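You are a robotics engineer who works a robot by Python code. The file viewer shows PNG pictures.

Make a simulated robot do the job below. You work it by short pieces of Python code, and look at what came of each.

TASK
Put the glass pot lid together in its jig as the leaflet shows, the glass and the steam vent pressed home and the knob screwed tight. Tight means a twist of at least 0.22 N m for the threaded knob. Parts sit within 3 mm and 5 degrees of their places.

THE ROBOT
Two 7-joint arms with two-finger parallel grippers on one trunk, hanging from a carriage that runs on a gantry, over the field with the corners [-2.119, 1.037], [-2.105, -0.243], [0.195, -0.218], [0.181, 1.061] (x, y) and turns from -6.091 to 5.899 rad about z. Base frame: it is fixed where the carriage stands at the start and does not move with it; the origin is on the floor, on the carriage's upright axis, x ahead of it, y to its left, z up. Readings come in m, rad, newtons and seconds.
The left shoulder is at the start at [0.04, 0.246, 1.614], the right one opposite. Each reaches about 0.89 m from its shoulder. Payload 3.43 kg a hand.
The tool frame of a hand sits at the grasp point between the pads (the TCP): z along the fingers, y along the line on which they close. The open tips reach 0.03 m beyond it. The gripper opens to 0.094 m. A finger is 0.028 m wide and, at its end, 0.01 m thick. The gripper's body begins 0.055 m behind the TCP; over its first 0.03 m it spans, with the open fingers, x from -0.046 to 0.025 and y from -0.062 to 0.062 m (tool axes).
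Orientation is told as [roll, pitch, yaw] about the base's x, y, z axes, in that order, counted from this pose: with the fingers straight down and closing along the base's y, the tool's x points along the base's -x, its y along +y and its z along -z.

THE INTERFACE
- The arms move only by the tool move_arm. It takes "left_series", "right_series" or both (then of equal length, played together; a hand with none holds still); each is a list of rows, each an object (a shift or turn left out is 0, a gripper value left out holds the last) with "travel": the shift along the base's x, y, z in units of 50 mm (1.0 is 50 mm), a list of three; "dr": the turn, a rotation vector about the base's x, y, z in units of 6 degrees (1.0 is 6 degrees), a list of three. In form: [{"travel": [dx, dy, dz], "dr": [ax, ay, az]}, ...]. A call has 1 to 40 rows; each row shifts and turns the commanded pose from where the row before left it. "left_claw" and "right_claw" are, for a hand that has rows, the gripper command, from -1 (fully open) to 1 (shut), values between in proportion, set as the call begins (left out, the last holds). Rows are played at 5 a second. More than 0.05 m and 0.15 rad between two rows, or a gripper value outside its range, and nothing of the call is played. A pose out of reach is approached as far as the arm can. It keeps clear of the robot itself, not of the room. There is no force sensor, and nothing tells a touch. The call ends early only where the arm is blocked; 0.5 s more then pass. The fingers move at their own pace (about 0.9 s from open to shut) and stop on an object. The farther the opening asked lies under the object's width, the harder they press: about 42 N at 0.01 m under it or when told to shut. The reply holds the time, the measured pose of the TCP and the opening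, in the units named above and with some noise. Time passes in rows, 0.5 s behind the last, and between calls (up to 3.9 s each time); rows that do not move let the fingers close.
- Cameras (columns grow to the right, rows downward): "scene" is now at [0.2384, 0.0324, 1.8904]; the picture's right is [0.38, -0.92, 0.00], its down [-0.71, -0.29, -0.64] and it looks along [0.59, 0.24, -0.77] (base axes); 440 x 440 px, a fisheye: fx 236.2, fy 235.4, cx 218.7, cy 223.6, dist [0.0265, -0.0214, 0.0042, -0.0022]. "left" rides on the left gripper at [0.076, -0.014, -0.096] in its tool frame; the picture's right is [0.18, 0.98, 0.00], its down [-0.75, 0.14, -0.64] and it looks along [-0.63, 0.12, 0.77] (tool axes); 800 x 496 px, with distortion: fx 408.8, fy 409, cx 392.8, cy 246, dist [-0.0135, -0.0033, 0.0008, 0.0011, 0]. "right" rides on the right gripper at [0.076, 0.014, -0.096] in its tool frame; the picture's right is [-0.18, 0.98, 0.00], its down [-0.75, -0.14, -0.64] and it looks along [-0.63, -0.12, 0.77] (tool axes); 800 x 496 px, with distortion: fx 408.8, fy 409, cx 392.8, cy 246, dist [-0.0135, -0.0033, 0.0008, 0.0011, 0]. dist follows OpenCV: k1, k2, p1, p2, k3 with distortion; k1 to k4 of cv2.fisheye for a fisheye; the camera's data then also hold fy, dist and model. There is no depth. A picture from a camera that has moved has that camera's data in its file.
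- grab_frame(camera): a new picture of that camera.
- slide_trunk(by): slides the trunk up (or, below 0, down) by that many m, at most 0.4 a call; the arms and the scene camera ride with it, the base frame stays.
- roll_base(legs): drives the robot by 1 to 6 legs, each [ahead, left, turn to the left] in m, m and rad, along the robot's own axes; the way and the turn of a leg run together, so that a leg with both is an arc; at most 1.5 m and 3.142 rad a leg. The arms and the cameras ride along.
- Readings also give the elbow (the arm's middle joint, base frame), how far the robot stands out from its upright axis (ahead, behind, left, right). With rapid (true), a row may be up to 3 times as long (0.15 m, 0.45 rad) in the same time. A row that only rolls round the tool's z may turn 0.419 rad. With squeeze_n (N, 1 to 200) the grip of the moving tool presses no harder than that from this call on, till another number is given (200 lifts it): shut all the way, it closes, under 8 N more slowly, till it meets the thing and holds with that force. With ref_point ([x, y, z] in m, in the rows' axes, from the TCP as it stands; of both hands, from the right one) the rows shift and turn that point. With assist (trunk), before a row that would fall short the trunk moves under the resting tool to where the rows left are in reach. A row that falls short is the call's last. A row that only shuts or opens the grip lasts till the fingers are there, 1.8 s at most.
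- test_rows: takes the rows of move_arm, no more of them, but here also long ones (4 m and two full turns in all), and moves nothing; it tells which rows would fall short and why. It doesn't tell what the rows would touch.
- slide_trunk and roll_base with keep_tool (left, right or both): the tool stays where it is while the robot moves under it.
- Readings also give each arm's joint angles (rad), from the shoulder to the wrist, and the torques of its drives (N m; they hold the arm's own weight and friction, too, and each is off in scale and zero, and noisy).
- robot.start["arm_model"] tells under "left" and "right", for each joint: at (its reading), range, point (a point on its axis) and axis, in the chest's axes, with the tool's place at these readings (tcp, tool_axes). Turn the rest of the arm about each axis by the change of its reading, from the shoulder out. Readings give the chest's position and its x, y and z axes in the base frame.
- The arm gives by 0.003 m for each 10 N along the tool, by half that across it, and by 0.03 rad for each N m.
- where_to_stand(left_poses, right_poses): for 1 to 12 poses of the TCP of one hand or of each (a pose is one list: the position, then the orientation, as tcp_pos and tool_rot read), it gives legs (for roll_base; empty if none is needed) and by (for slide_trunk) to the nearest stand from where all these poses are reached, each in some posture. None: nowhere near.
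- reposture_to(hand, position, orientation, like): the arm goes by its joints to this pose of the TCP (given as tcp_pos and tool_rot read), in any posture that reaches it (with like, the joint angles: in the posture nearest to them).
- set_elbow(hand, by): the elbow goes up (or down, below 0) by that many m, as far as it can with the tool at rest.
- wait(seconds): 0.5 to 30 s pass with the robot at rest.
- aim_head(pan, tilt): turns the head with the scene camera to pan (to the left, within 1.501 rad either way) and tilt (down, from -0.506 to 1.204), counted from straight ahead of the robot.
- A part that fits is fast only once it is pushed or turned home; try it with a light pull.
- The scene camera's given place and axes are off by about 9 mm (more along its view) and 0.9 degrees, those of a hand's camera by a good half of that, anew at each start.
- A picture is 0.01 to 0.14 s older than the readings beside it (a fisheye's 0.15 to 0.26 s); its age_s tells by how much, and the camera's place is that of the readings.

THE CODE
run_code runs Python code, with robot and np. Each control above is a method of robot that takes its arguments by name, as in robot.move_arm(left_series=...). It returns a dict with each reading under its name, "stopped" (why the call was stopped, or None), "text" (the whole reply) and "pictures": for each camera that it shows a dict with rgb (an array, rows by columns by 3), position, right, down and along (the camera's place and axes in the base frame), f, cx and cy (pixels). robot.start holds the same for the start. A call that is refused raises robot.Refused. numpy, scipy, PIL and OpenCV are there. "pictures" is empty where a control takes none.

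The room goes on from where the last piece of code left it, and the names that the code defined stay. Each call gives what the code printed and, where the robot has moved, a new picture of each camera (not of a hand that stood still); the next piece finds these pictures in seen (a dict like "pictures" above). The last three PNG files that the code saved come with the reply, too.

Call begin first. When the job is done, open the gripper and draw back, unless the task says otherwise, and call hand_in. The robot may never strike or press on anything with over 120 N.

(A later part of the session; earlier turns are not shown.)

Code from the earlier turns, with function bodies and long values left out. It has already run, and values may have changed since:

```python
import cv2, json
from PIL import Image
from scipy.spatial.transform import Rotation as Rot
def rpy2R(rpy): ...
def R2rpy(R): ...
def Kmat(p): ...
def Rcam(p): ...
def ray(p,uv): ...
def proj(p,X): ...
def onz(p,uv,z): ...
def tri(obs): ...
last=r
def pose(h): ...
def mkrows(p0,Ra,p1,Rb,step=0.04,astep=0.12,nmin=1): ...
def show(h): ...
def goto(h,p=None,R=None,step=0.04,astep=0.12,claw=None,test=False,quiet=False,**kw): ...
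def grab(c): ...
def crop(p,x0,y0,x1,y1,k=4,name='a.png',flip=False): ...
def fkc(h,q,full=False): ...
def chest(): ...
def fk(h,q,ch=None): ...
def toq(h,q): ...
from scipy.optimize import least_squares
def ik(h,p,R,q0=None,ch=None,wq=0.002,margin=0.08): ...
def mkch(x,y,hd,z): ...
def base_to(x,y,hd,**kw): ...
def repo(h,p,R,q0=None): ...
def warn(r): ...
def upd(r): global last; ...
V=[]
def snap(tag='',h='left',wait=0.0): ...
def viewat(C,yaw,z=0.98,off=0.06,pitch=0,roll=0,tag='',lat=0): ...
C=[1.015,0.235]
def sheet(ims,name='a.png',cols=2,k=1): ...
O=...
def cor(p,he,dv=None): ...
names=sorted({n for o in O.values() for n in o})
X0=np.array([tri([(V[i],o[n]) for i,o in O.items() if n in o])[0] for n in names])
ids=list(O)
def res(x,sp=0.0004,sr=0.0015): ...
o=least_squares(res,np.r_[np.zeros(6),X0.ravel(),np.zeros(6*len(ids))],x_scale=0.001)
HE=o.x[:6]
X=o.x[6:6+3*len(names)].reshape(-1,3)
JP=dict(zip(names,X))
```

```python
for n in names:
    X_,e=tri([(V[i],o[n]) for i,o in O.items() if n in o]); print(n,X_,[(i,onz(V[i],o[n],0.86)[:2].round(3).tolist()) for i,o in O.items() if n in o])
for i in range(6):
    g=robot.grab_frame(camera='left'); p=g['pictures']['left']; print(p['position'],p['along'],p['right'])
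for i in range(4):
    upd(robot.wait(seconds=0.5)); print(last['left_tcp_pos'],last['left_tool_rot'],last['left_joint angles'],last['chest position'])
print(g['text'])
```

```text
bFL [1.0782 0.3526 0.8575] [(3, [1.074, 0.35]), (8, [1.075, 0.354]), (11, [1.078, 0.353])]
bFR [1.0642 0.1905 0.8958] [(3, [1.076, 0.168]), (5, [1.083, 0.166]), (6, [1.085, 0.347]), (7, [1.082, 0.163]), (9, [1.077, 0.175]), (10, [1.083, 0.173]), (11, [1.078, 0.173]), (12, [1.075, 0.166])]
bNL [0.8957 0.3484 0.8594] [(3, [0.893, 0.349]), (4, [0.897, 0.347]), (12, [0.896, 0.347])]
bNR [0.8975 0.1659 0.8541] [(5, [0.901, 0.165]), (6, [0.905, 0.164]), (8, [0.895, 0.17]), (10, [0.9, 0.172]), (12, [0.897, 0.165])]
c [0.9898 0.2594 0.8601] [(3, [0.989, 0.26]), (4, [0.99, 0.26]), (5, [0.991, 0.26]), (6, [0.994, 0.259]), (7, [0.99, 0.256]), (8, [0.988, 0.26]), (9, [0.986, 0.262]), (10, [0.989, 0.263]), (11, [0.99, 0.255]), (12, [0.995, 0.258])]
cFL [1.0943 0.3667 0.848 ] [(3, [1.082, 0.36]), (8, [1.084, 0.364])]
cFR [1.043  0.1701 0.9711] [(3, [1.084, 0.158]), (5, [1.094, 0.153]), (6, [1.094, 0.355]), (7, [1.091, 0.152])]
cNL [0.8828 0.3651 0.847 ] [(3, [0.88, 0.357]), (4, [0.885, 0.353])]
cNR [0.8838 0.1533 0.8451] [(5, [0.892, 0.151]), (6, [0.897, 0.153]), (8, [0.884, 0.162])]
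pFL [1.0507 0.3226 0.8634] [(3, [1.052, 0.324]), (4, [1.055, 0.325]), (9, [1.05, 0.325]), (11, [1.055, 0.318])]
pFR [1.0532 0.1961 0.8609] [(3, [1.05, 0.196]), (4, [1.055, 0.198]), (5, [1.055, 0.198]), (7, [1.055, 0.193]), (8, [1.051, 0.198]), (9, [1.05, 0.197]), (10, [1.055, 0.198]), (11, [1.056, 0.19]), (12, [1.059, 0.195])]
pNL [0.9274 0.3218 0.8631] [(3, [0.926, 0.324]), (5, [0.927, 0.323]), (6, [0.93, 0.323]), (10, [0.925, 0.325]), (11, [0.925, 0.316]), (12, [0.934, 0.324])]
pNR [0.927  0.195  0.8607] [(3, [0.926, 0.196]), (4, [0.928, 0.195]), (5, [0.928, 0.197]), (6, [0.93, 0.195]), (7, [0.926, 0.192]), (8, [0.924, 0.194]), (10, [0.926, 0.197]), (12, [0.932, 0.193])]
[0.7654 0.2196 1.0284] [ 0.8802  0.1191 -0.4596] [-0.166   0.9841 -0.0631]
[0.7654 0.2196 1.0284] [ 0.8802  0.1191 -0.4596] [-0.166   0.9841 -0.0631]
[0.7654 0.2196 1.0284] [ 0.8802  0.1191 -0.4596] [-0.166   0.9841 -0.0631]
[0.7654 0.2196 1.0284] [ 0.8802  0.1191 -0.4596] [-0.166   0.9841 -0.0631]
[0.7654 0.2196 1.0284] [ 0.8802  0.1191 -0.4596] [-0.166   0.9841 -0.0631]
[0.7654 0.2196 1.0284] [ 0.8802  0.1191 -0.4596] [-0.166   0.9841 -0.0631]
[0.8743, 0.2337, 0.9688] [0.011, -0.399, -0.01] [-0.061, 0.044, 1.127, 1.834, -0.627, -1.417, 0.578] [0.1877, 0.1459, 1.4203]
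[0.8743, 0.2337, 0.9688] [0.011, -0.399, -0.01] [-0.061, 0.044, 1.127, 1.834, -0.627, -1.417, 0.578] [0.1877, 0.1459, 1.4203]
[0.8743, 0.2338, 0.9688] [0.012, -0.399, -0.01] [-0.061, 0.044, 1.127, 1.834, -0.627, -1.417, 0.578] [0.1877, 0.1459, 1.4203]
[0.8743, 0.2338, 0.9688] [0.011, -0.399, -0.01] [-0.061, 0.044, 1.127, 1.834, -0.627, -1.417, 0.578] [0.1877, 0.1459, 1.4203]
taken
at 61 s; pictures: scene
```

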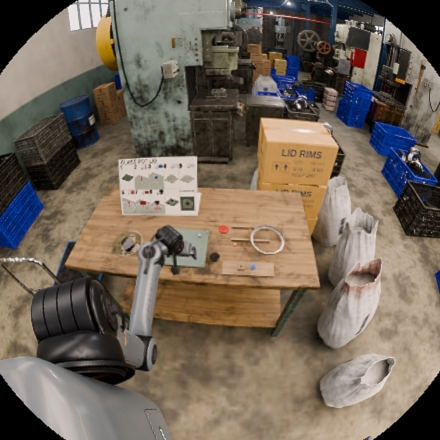

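```python
O[6]['bFL']=O[6].pop('bFR'); O[6]['cFL']=O[6].pop('cFR')
X0=np.array([tri([(V[i],o[n]) for i,o in O.items() if n in o])[0] for n in names])
o=least_squares(res,np.r_[np.zeros(6),X0.ravel(),np.zeros(6*len(ids))],x_scale=0.001,args=(0.001,0.003))
HE=o.x[:6]; X=o.x[6:6+3*len(names)].reshape(-1,3)
print('HE',HE,'rms',np.sqrt(np.mean(o.fun**2))); print(np.sqrt(np.diag(np.linalg.inv(o.jac.T@o.jac)))[:9])
JP=dict(zip(names,X))
for n in names: print(n,JP[n])
print(o.x[6+3*len(names):].reshape(-1,6)*1000)
for v in V:
    t,R=v['tcp']; p,Rk=fk('left',v['q']); print((p-t)*1000,Rot.from_matrix(Rk@R.T).as_rotvec()*1000)
```

```text
HE [ 0.0024  0.0043  0.0003 -0.0083 -0.0039 -0.0044] rms 0.6537136650452602
[0.0011 0.0018 0.0036 0.0026 0.0052 0.0055 0.0015 0.0016 0.0023]
bFL [1.0794 0.3512 0.8648]
bFR [1.081  0.1699 0.8649]
bNL [0.8988 0.3489 0.8651]
bNR [0.8999 0.1685 0.8652]
c [0.9898 0.2599 0.8709]
cFL [1.0893 0.3617 0.8629]
cFR [1.0919 0.1581 0.8621]
cNL [0.8866 0.3599 0.8595]
cNR [0.8883 0.1567 0.8595]
pFL [1.0509 0.3217 0.8722]
pFR [1.0519 0.1988 0.8716]
pNL [0.9282 0.3205 0.8728]
pNR [0.9288 0.1973 0.8721]
[[ 0.6484 -0.9134  0.1169 -0.1419 -0.0575  0.4492]
 [-0.6038 -0.1532  0.0146 -1.7873  1.4587 -1.7297]
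 [-0.1767 -0.8882  0.2459  1.6233  0.3599  0.0016]
 [-0.6874  0.8228  0.8964  1.6246  1.7439 -1.3817]
 [ 0.074   0.2969  0.5088  0.6282 -0.422   1.0089]
 [ 0.0617 -0.0436  0.2002 -1.9243  0.0512 -1.2572]
 [ 0.6299 -0.1391  0.4649 -0.3091 -1.0044  1.2138]
 [-0.2383  0.0332 -0.4376  1.5206 -0.3711  0.8798]
 [-0.4835  0.6433 -1.2143  1.316   0.2196 -1.6986]
 [ 0.7756  0.3413 -0.7957 -0.0691  0.4453  2.8429]]
[ 0.3545 -1.2568 -1.3436] [-0.6693 -0.8545  0.1103]
[ 0.9154 -1.9285  0.0564] [-0.545  -0.7453  1.5128]
[-0.0805 -0.8651  0.0133] [0.4452 1.7983 0.8479]
[ 0.4735 -0.0414 -1.3182] [ 0.2651 -1.3929  1.0127]
[0.6859 0.1863 0.9301] [ 0.843  -1.642  -0.2258]
[ 0.6246 -0.6157  0.1891] [-2.0811 -0.3587  1.3451]
[ 0.4889 -1.5161  0.4779] [ 1.4234 -0.4917 -0.8675]
[ 0.0824 -1.2841 -0.1312] [-0.3802  1.4841 -1.7808]
[ 0.6121 -1.0445  0.3112] [ 1.2157 -0.1006  1.9615]
[-1.2791 -0.3832 -0.5524] [ 0.1397 -0.2354 -3.5079]
[ 0.8267 -1.2634 -2.2701] [-3.2957 -0.825   0.4005]
[ 0.7203 -0.835  -0.9395] [ 0.208  -1.1521 -1.1548]
[-0.1142 -0.0565  0.1258] [-2.1115 -1.4827 -2.356 ]
at 61 s; pictures: none, as the robot has not moved
```

```python
CMD={}
def sync(h='left'): CMD[h]=pose(h)
sync()
def bad(r): return bool(r['stopped']) or 'out of reach' in r['text']
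def goto(h,p=None,R=None,step=0.04,astep=0.12,claw=None,test=False,quiet=False,nmin=1,**kw):
    p0,Ra=CMD[h]
    p=p0 if p is None else np.array(p,float)
    R=Ra if R is None else np.array(R,float)
    if R.ndim==1:R=rpy2R(R)
    rows=mkrows(p0,Ra,p,R,step,astep,nmin)
    if test:
        t=robot.test_rows(**{h+'_series':rows[:40]}); print(t['text']); return t
    if claw is not None: kw[h+'_claw']=claw
    for i in range(0,len(rows),40):
        r=upd(robot.move_arm(**{h+'_series':rows[i:i+40]},**kw))
        if bad(r):
            sync(h); show(h); raise RuntimeError('move fell short')
    CMD[h]=(p,R)
    if not quiet: err(h)
    return r
def err(h='left'):
    p,R=pose(h); pc,Rc=CMD[h]
    print(h,'cmd',pc,R2rpy(Rc),'| read-cmd mm',((p-pc)*1000).round(1),'mrad',(Rot.from_matrix(R@Rc.T).as_rotvec()*1000).round(0),'w',last[h+'_grip_width'],'q',last[h+'_joint angles'])
def snap(tag='',h='left',wait=0.0):
    if wait: upd(robot.wait(seconds=wait))
    p=grab(h); p['tcp']=pose(h); p['cmd']=CMD[h]; p['tag']=tag; p['q']=np.array(last[h+'_joint angles']); p['ch']=chest(); p['w']=last[h+'_grip_width']; V.append(p); return p
def viewat(C,yaw,z=0.98,off=0.06,pitch=0,roll=0,tag='',lat=0):
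    d=np.array([np.cos(yaw),np.sin(yaw)]); l=np.array([-d[1],d[0]])
    xy=np.array(C[:2])-off*d+lat*l
    goto('left',[xy[0],xy[1],z],[roll,pitch,yaw],astep=0.14)
    return snap(tag,wait=0.5)
n0=len(V)
viewat([0.96,0.10],0,z=0.98,off=0.08,pitch=-0.15,tag='knob')
viewat([0.93,0.0],-0.3,z=0.98,off=0.06,tag='blue')
viewat([0.91,-0.03],-1.4,z=0.97,off=0.07,tag='blue')
viewat([1.05,0.03],-0.5,z=0.97,off=0.07,tag='vent')
viewat([1.07,-0.1],-0.7,z=1.0,off=0.12,pitch=-0.15,tag='rim')
viewat([1.1,0.06],-0.2,z=0.97,off=0.1,pitch=-0.15,tag='red')
sheet([v['rgb'][:340] for v in V[n0:]],cols=2)
print(n0,len(V))
```

```text
left cmd [0.88 0.1  0.98] [ 0.   -0.15  0.  ] | read-cmd mm [-3.1  0.7 -0.6] mrad [-5. -2.  4.] w 0.094 q [0.173, 0.122, 0.871, 1.656, -0.511, -1.73, 0.682]
left cmd [0.8727 0.0177 0.98  ] [ 0.   0.  -0.3] | read-cmd mm [1.1 0.9 0.3] mrad [-1.  0.  4.] w 0.094 q [0.354, 0.147, 0.768, 1.443, -0.562, -1.838, 0.536]
!! left hand out of reach, approached as far as the arm can: row 2 (row 2: the arm would meet the robot's body; short by 0.002 m and 0.052 rad)
left pos [0.8774, 0.0239, 0.9795] rot [-0.005, -0.001, -0.524] w 0.094 
   q [0.368, 0.154, 0.806, 1.417, -0.653, -1.836, 0.365] tq [14.43, 9.56, -1.19, 7.61, -0.04, -0.05, -0.04] elbow [0.5549, 0.1487, 1.1202]
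Traceback (most recent call last):
  File "code21", line 36, in <module>
    viewat([0.91,-0.03],-1.4,z=0.97,off=0.07,tag='blue')
    ~~~~~~^^^^^^^^^^^^^^^^^^^^^^^^^^^^^^^^^^^^^^^^^^^^^^
  File "code21", line 31, in viewat
    goto('left',[xy[0],xy[1],z],[roll,pitch,yaw],astep=0.14)
    ~~~~^^^^^^^^^^^^^^^^^^^^^^^^^^^^^^^^^^^^^^^^^^^^^^^^^^^^
  File "code21", line 18, in goto
    sync(h); show(h); raise RuntimeError('move fell short')
                      ^^^^^^^^^^^^^^^^^^^^^^^^^^^^^^^^^^^^^
RuntimeError: move fell short
at 65 s; pictures: scene, left
```

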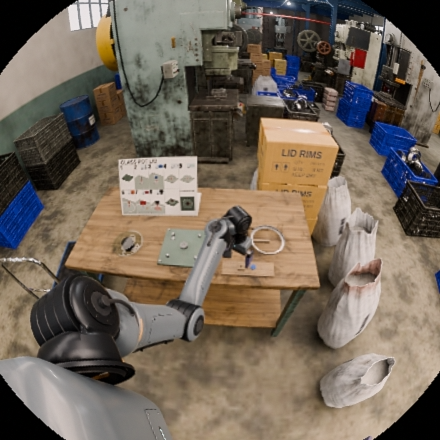

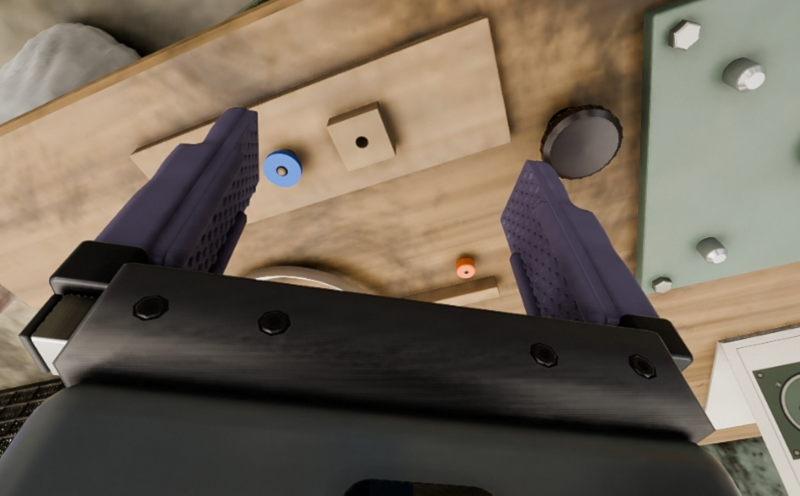

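```python
snap('blue')
goto('left',[0.92,0.0,0.97],[0,-0.15,-0.5])
viewat([1.05,0.03],-0.5,z=0.97,off=0.09,pitch=-0.1,tag='vent')
viewat([1.07,-0.12],-0.7,z=1.0,off=0.14,pitch=-0.2,tag='rim')
viewat([1.07,-0.12],-1.3,z=0.97,off=0.14,pitch=-0.3,tag='rim')
viewat([1.1,0.06],-0.2,z=0.97,off=0.1,pitch=-0.15,tag='red')
viewat([1.06,0.04],0.7,z=0.97,off=0.11,pitch=-0.15,tag='red')
sheet([v['rgb'][:340] for v in V[n0:]],cols=2)
print(n0,len(V))
```

```text
left cmd [0.92 0.   0.97] [ 0.   -0.15 -0.5 ] | read-cmd mm [-0.3  1.1 -0.1] mrad [ 2. -2.  3.] w 0.094 q [0.356, 0.257, 0.691, 1.307, -0.604, -1.599, 0.431]
left cmd [0.971  0.0731 0.97  ] [ 0.  -0.1 -0.5] | read-cmd mm [ 1.6 -0.2 -2. ] mrad [3. 1. 2.] w 0.094 q [0.403, 0.396, 0.812, 1.122, -0.627, -1.588, 0.3]
left cmd [ 0.9629 -0.0298  1.    ] [ 0.  -0.2 -0.7] | read-cmd mm [ 1.2 -0.1 -2.5] mrad [2. 1. 1.] w 0.094 q [0.499, 0.353, 0.646, 1.126, -0.637, -1.532, 0.271]
left cmd [1.0326 0.0149 0.97  ] [ 0.  -0.3 -1.3] | read-cmd mm [ 0.3  1.1 -0.4] mrad [ 1. -3.  5.] w 0.094 q [0.686, 0.661, 0.609, 0.49, -0.78, -1.148, -0.347]
left cmd [1.002  0.0799 0.97  ] [-0.   -0.15 -0.2 ] | read-cmd mm [ 0.3 -0.8  0.4] mrad [ 0. -3.  3.] w 0.094 q [0.407, 0.461, 0.73, 1.051, -0.478, -1.492, 0.504]
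left cmd [ 0.9759 -0.0309  0.97  ] [ 0.   -0.15  0.7 ] | read-cmd mm [ 2.2 -0.5 -1.5] mrad [-2.  1.  8.] w 0.094 q [0.604, 0.41, 0.316, 0.869, 0.113, -1.531, 1.159]
13 21
at 76 s; pictures: scene, left, a.png
```

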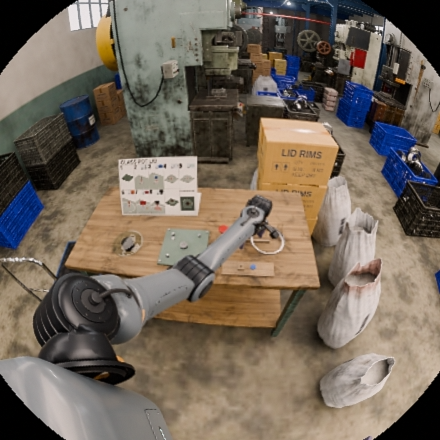

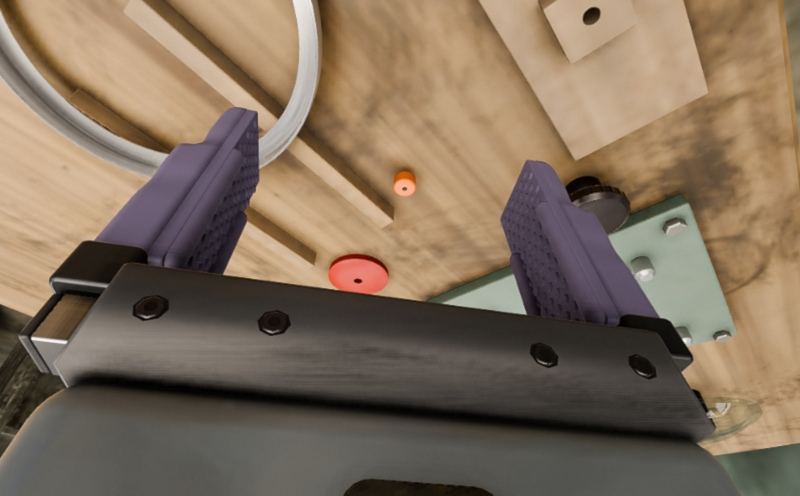

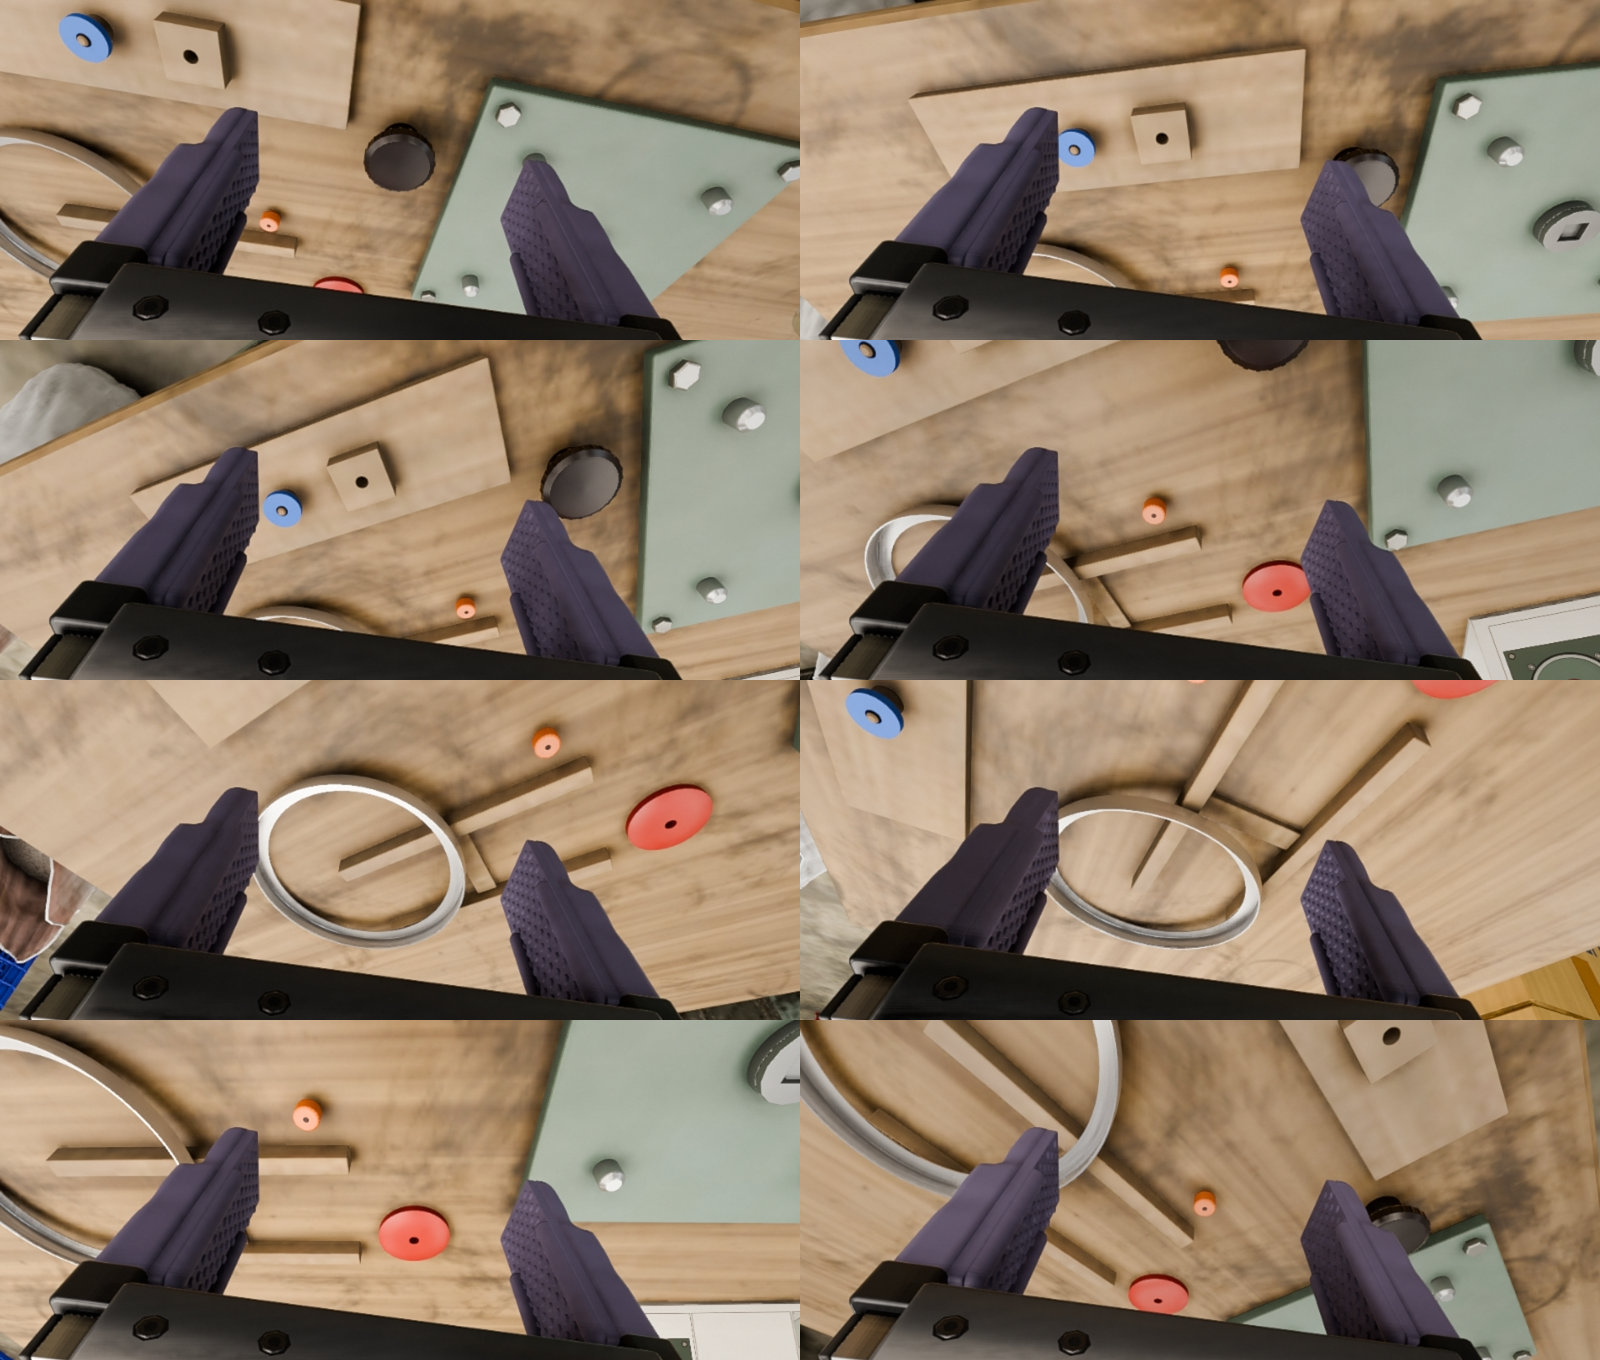

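```python
def T(*obs):
    X,e=tri([(cor(V[i],HE),uv) for i,uv in obs]); print(X,np.round(e,0).tolist()); return X
print('blue'); Xblue=T((13,(83,41)),(14,(274,150)),(15,(281,171)),(16,(66,11)),(18,(72,37)))
print('block'); T((13,(191,56)),(14,(362,138)),(15,(362,142)),(20,(591,16)))
print('vent'); Xvent=T((13,(268,226)),(14,(430,281)),(15,(466,272)),(16,(354,175)),(17,(548,67)),(19,(306,99)),(20,(404,188)))
print('red'); Xred=T((16,(477,253)),(17,(671,144)),(19,(414,220)),(20,(358,281)))
print('board corner'); T((13,(347,128)),(14,(499,167)),(15,(510,142)),(20,(576,159)))
n0=len(V)
goto('left',[0.93,0.2,1.0],[0,-0.25,0.5])
viewat([0.98,0.53],1.1,z=1.0,off=0.16,pitch=-0.25,tag='glass')
viewat([0.98,0.53],0.6,z=1.0,off=0.1,pitch=-0.1,tag='glass')
sheet([v['rgb'][:340] for v in V[n0:]],cols=1,k=2)
print(n0,len(V))
```

```text
blue
[ 0.9006 -0.0515  0.8703] [[-2.0, 0.0], [-0.0, 0.0], [0.0, 1.0], [-2.0, -2.0], [1.0, -4.0]]
block
[ 0.8992 -0.0002  0.8688] [[-2.0, 1.0], [2.0, -0.0], [1.0, 0.0], [0.0, -3.0]]
vent
[1.0238 0.0314 0.8612] [[-0.0, -0.0], [1.0, 1.0], [1.0, 1.0], [-1.0, -0.0], [2.0, -2.0], [-2.0, -1.0], [-2.0, -1.0]]
red
[1.1156 0.0894 0.858 ] [[-1.0, -0.0], [3.0, -1.0], [-1.0, -0.0], [-1.0, -0.0]]
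board corner
[0.9327 0.0788 0.856 ] [[-3.0, 1.0], [2.0, -1.0], [1.0, -1.0], [-1.0, -1.0]]
left cmd [0.93 0.2  1.  ] [-0.   -0.25  0.5 ] | read-cmd mm [ 0.  -0.9 -0.2] mrad [-2.  2.  7.] w 0.094 q [0.051, 0.298, 0.833, 1.621, -0.016, -1.691, 0.735]
left cmd [0.9074 0.3874 1.    ] [-0.   -0.25  1.1 ] | read-cmd mm [ 1.5 -2.2 -1.9] mrad [-1. -2.  3.] w 0.094 q [-0.106, 0.34, 1.122, 1.588, 0.175, -1.726, 0.869]
left cmd [0.8975 0.4735 1.    ] [ 0.  -0.1  0.6] | read-cmd mm [-0.4 -0.8 -2. ] mrad [-4. -1.  3.] w 0.094 q [0.024, 0.393, 1.545, 1.45, -0.133, -1.745, 0.243]
21 23
at 82 s; pictures: scene, left, a.png
```

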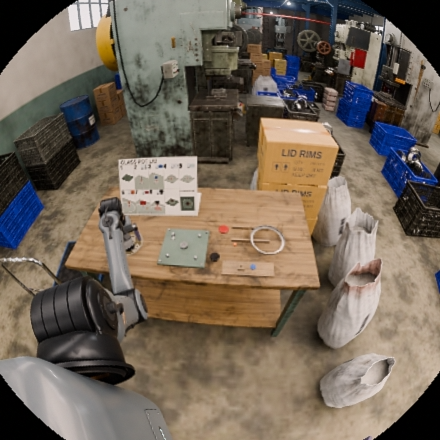

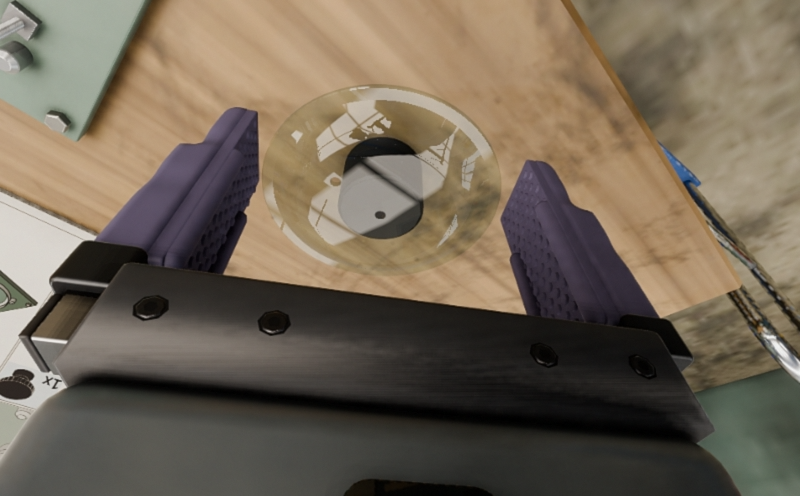

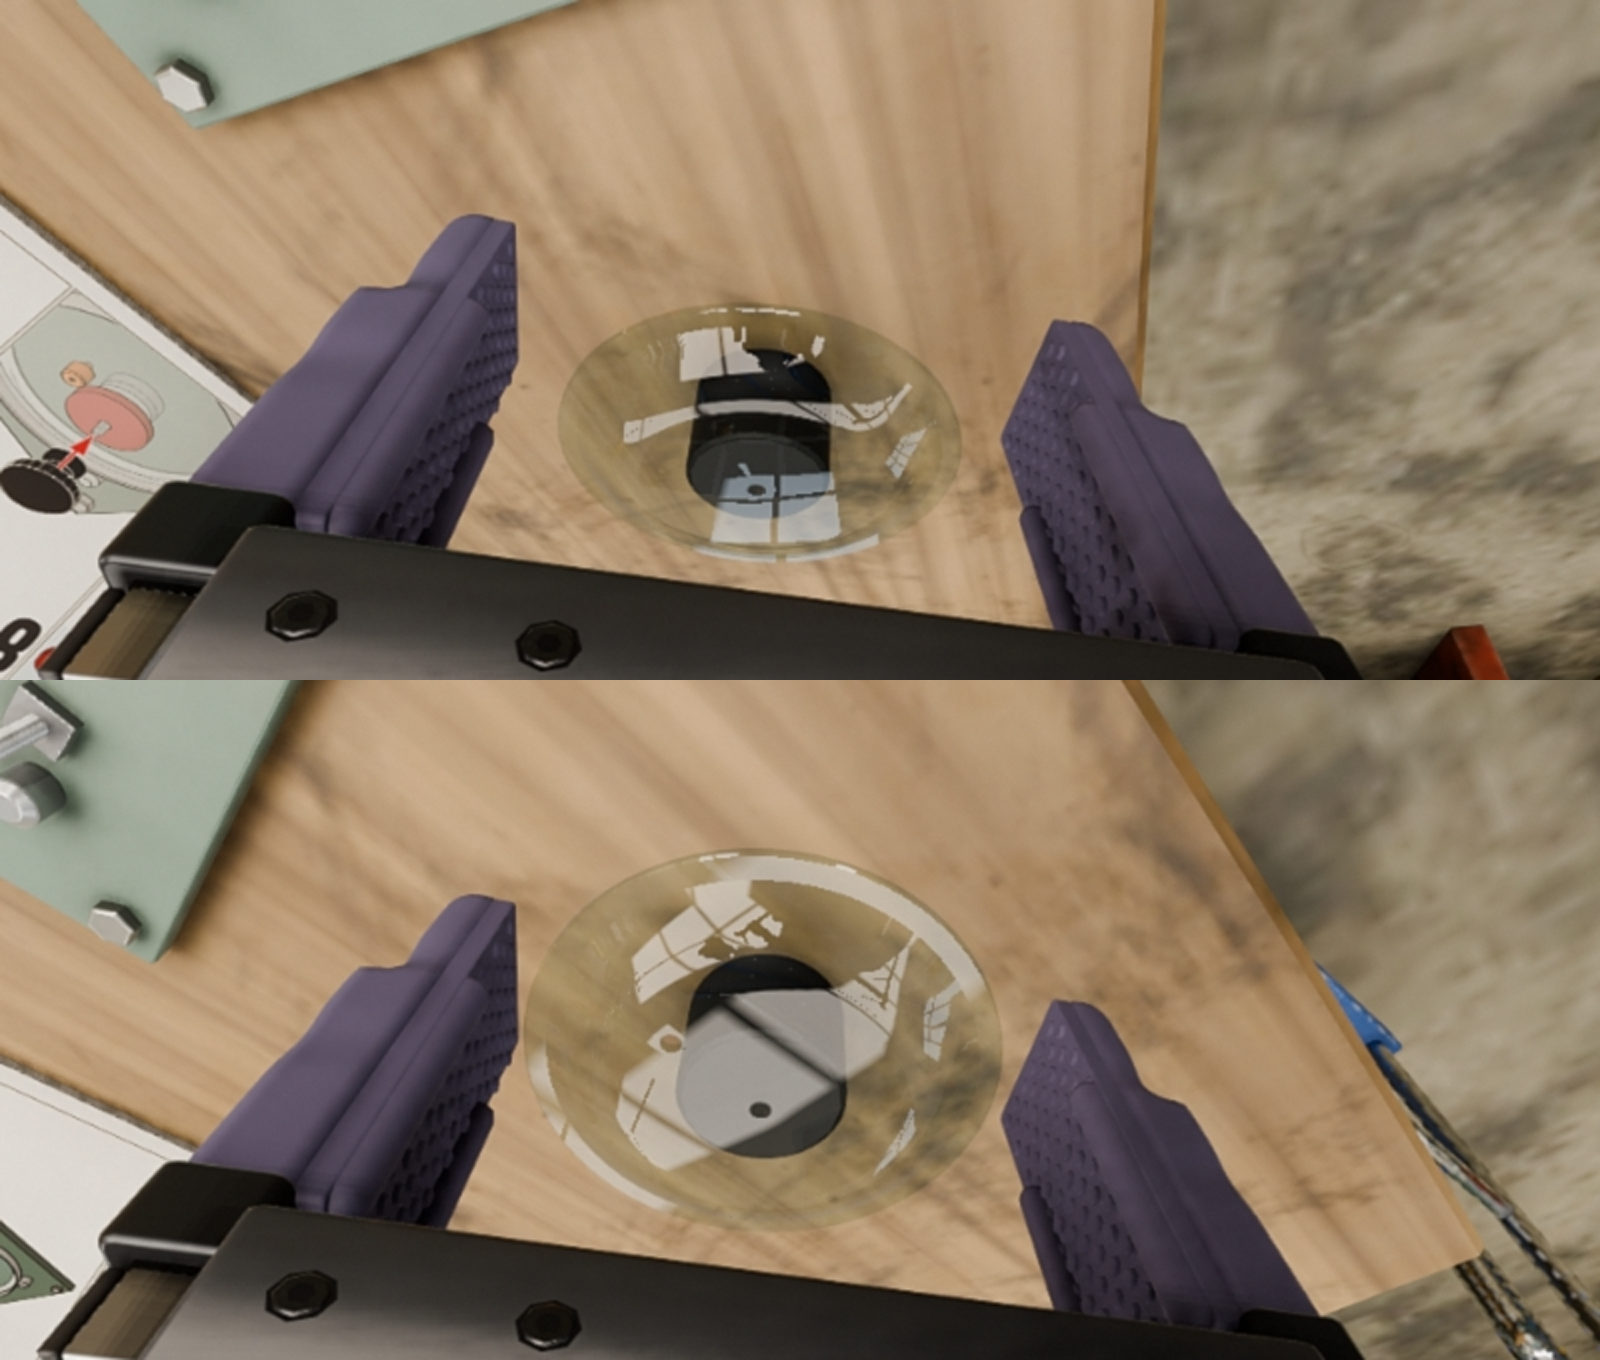

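```python
def claw_for(w): return float(np.clip(1-2*w/0.094,-1,1))
def grip(w=None,h='left',c=None,n=6,**kw):
    c=claw_for(w) if c is None else c
    r=upd(robot.move_arm(**{h+'_series':[dict(travel=[0,0,0],dr=[0,0,0])]*n,h+'_claw':c},**kw)); print('width',r[h+'_grip_width']); return r
goto('left',[0.97,0.27,0.97],[0,0,0.3])
n0=len(V)
for w in (0.094,0.06,0.03,0.012,0.0):
    grip(w); snap('fing')
sheet([v['rgb'][80:300,200:600] for v in V[n0:]],cols=2,k=2)
print(n0,len(V))
```

```text
left cmd [0.97 0.27 0.97] [0.  0.  0.3] | read-cmd mm [ 3.6 -1.1  0. ] mrad [5. 6. 6.] w 0.094 q [0.239, 0.454, 1.091, 1.204, -0.115, -1.717, 0.333]
width 0.094
width 0.0602
width 0.0298
width 0.0122
width 0.0
23 28
at 92 s; pictures: scene, left, a.png
```

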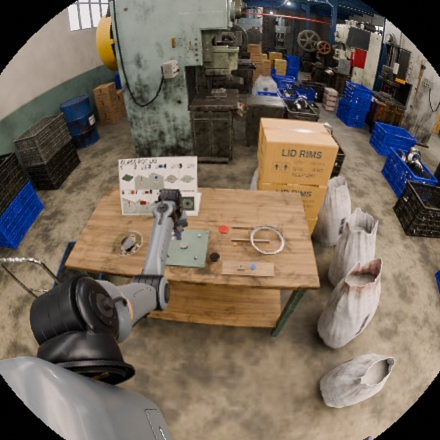

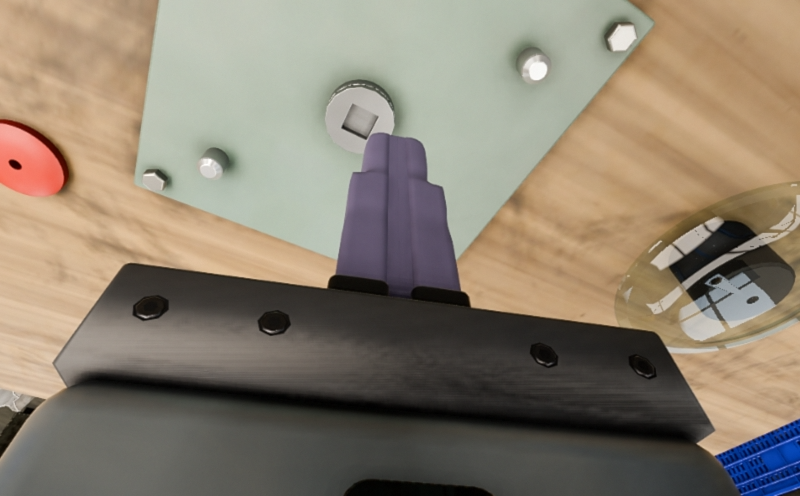

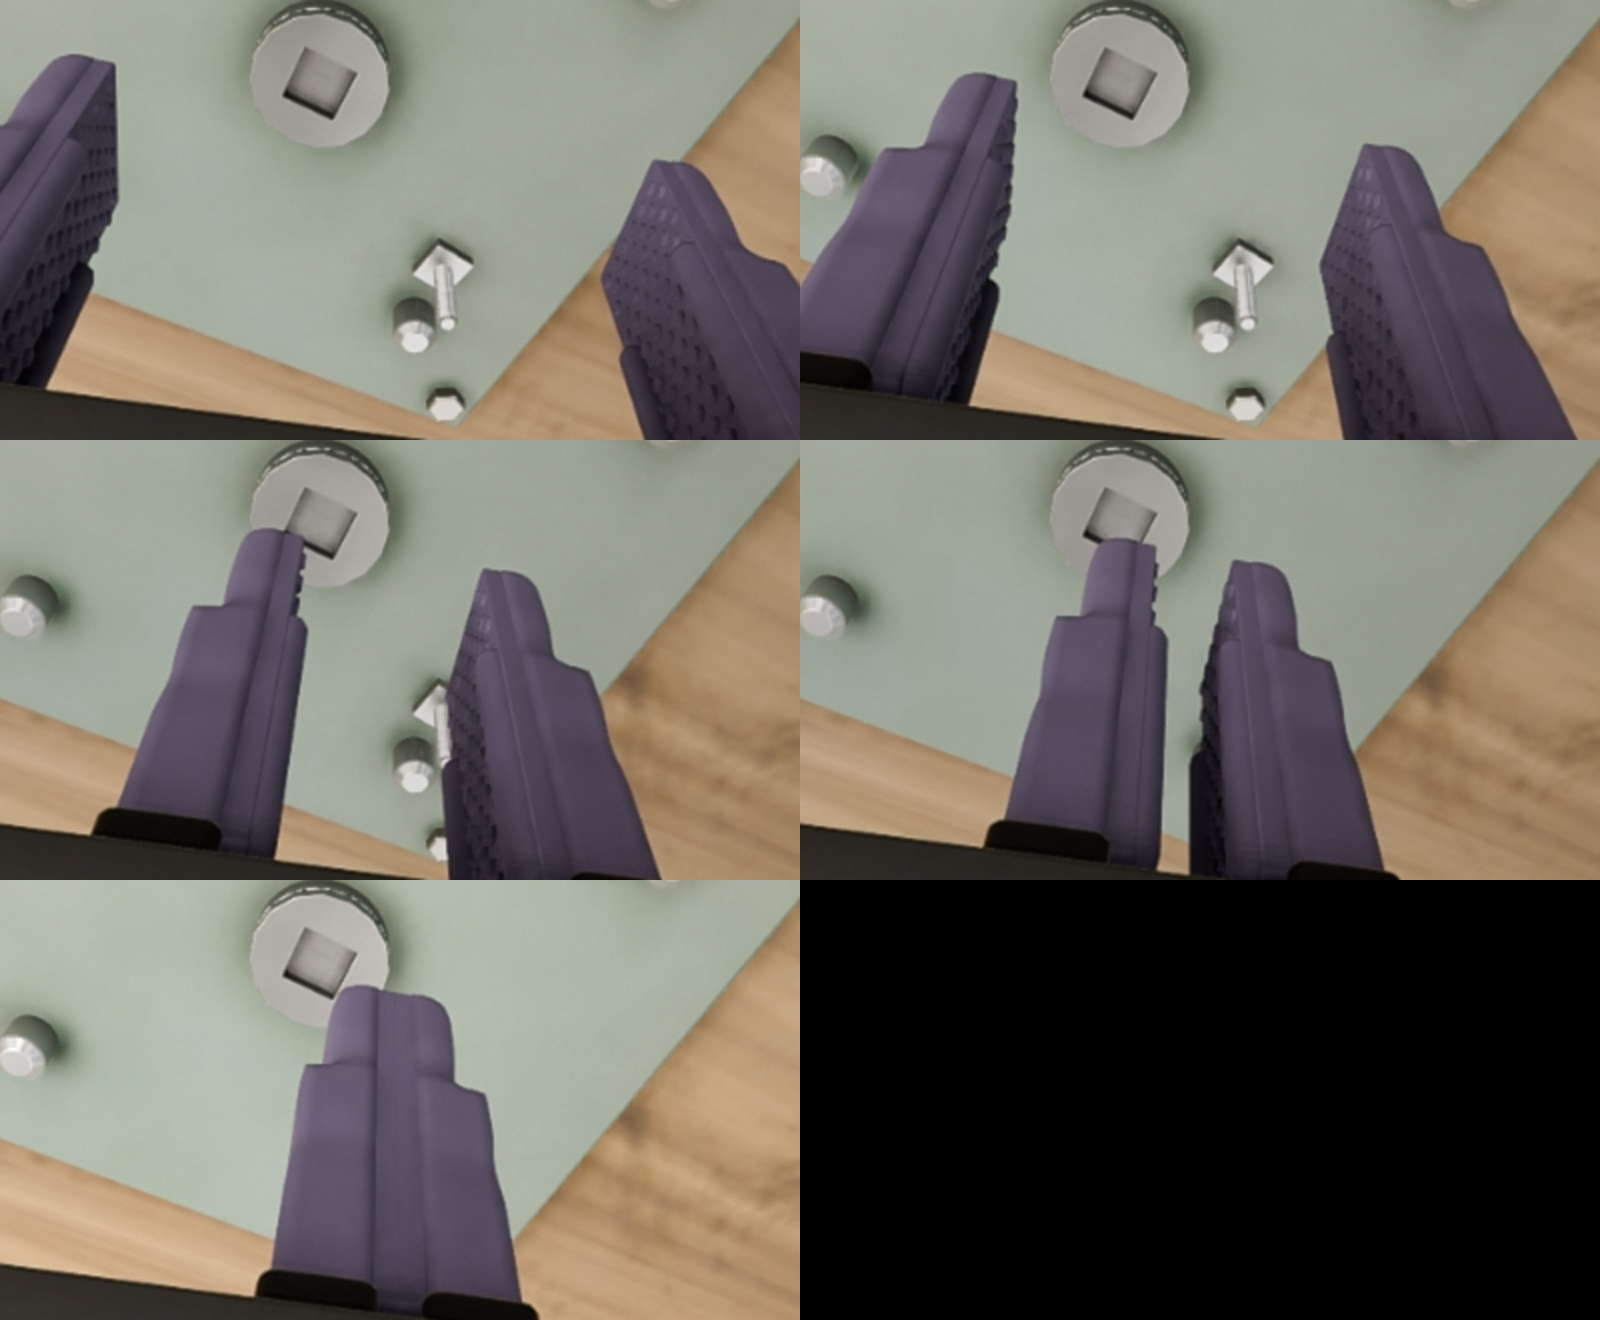

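```python
def nomcam(h='left'):
    # nominal camera in tool frame, from start data
    al=np.mean([v['tcp'][1].T@v['along'] for v in V],0); ri=np.mean([v['tcp'][1].T@v['right'] for v in V],0); ps=np.mean([v['tcp'][1].T@(v['position']-v['tcp'][0]) for v in V],0)
    print(ps,al,ri)
    al/=np.linalg.norm(al); ri-=al*(al@ri); ri/=np.linalg.norm(ri)
    q={k:V[0][k] for k in('f','fy','cx','cy','dist','model')}; q.update(position=ps,right=ri,down=np.cross(al,ri),along=al); return q
NC=nomcam()
FO=[(0.094,-1,1,(257.3,111.3)),(0.094,1,1,(526.8,159.8)),(0.094,-1,-1,(258.8,177.3)),(0.094,1,-1,(500.8,218.3)),(0.0602,-1,1,(308.3,120.3)),(0.0602,1,1,(481.8,151.8)),(0.0602,1,-1,(459.8,212.8)),(0.0298,-1,1,(351.3,127.8)),(0.0298,1,1,(441.8,144.3)),(0.0122,-1,1,(377.3,132.3)),(0.0122,1,1,(416.3,139.8))]
def fres(he,f):
    q=cor(NC,he); return np.concatenate([(proj(q,[sx*f[0]+f[3],sy*(w/2+f[1]),f[2]])-uv)/0.6 for w,sy,sx,uv in FO]+[[(f[1]-0.0005)/0.0005,(f[2]-0.03)/0.0007,f[3]/0.0005]])
def res2(x): return np.r_[res(x[4:],0.001,0.003),fres(x[4:10],x[:4])]
o2=least_squares(res2,np.r_[0.01,0.0005,0.03,0,o.x],x_scale=0.001)
print('finger',o2.x[:4],'HE',o2.x[4:10],'sd',np.sqrt(np.diag(np.linalg.inv(o2.jac.T@o2.jac)))[:10]); print(fres(o2.x[4:10],o2.x[:4]).round(1))
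HE=o2.x[4:10]; JP=dict(zip(names,o2.x[10:10+3*len(names)].reshape(-1,3)))
for n in names: print(n,JP[n])
crop(V[12],200,0,680,270,k=3.4,name='a.png')
crop(V[9],280,10,540,200,k=6,name='b.png')
```

```text
[ 0.0764 -0.0145 -0.0958] [-0.6316  0.1179  0.7662] [0.1837 0.983  0.0001]
finger [ 0.0133  0.0009  0.0301 -0.0001] HE [ 0.0015  0.0058 -0.0045 -0.0081  0.     -0.0093] sd [0.0001 0.0001 0.0007 0.0005 0.0004 0.0007 0.0008 0.0025 0.0024 0.0017]
[-0.2 -0.9 -0.2  0.7 -0.5  1.8 -0.6 -0.1 -0.9 -0.7  0.6  0.2  0.6 -2.   1.4  0.3 -1.3  0.   0.   0.5  0.7  0.1  0.8  0.1 -0.2]
bFL [1.08   0.3535 0.8659]
bFR [1.0828 0.1693 0.8662]
bNL [0.8966 0.3499 0.8662]
bNR [0.8989 0.1667 0.8665]
c [0.9896 0.2602 0.8722]
cFL [1.09   0.3641 0.8641]
cFR [1.0939 0.1574 0.8633]
cNL [0.8842 0.361  0.8606]
cNR [0.8872 0.1547 0.8607]
pFL [1.0513 0.3232 0.8735]
pFR [1.0531 0.1985 0.8729]
pNL [0.9266 0.3213 0.8742]
pNR [0.928  0.1962 0.8735]
at 92 s; pictures: a.png, b.png
```

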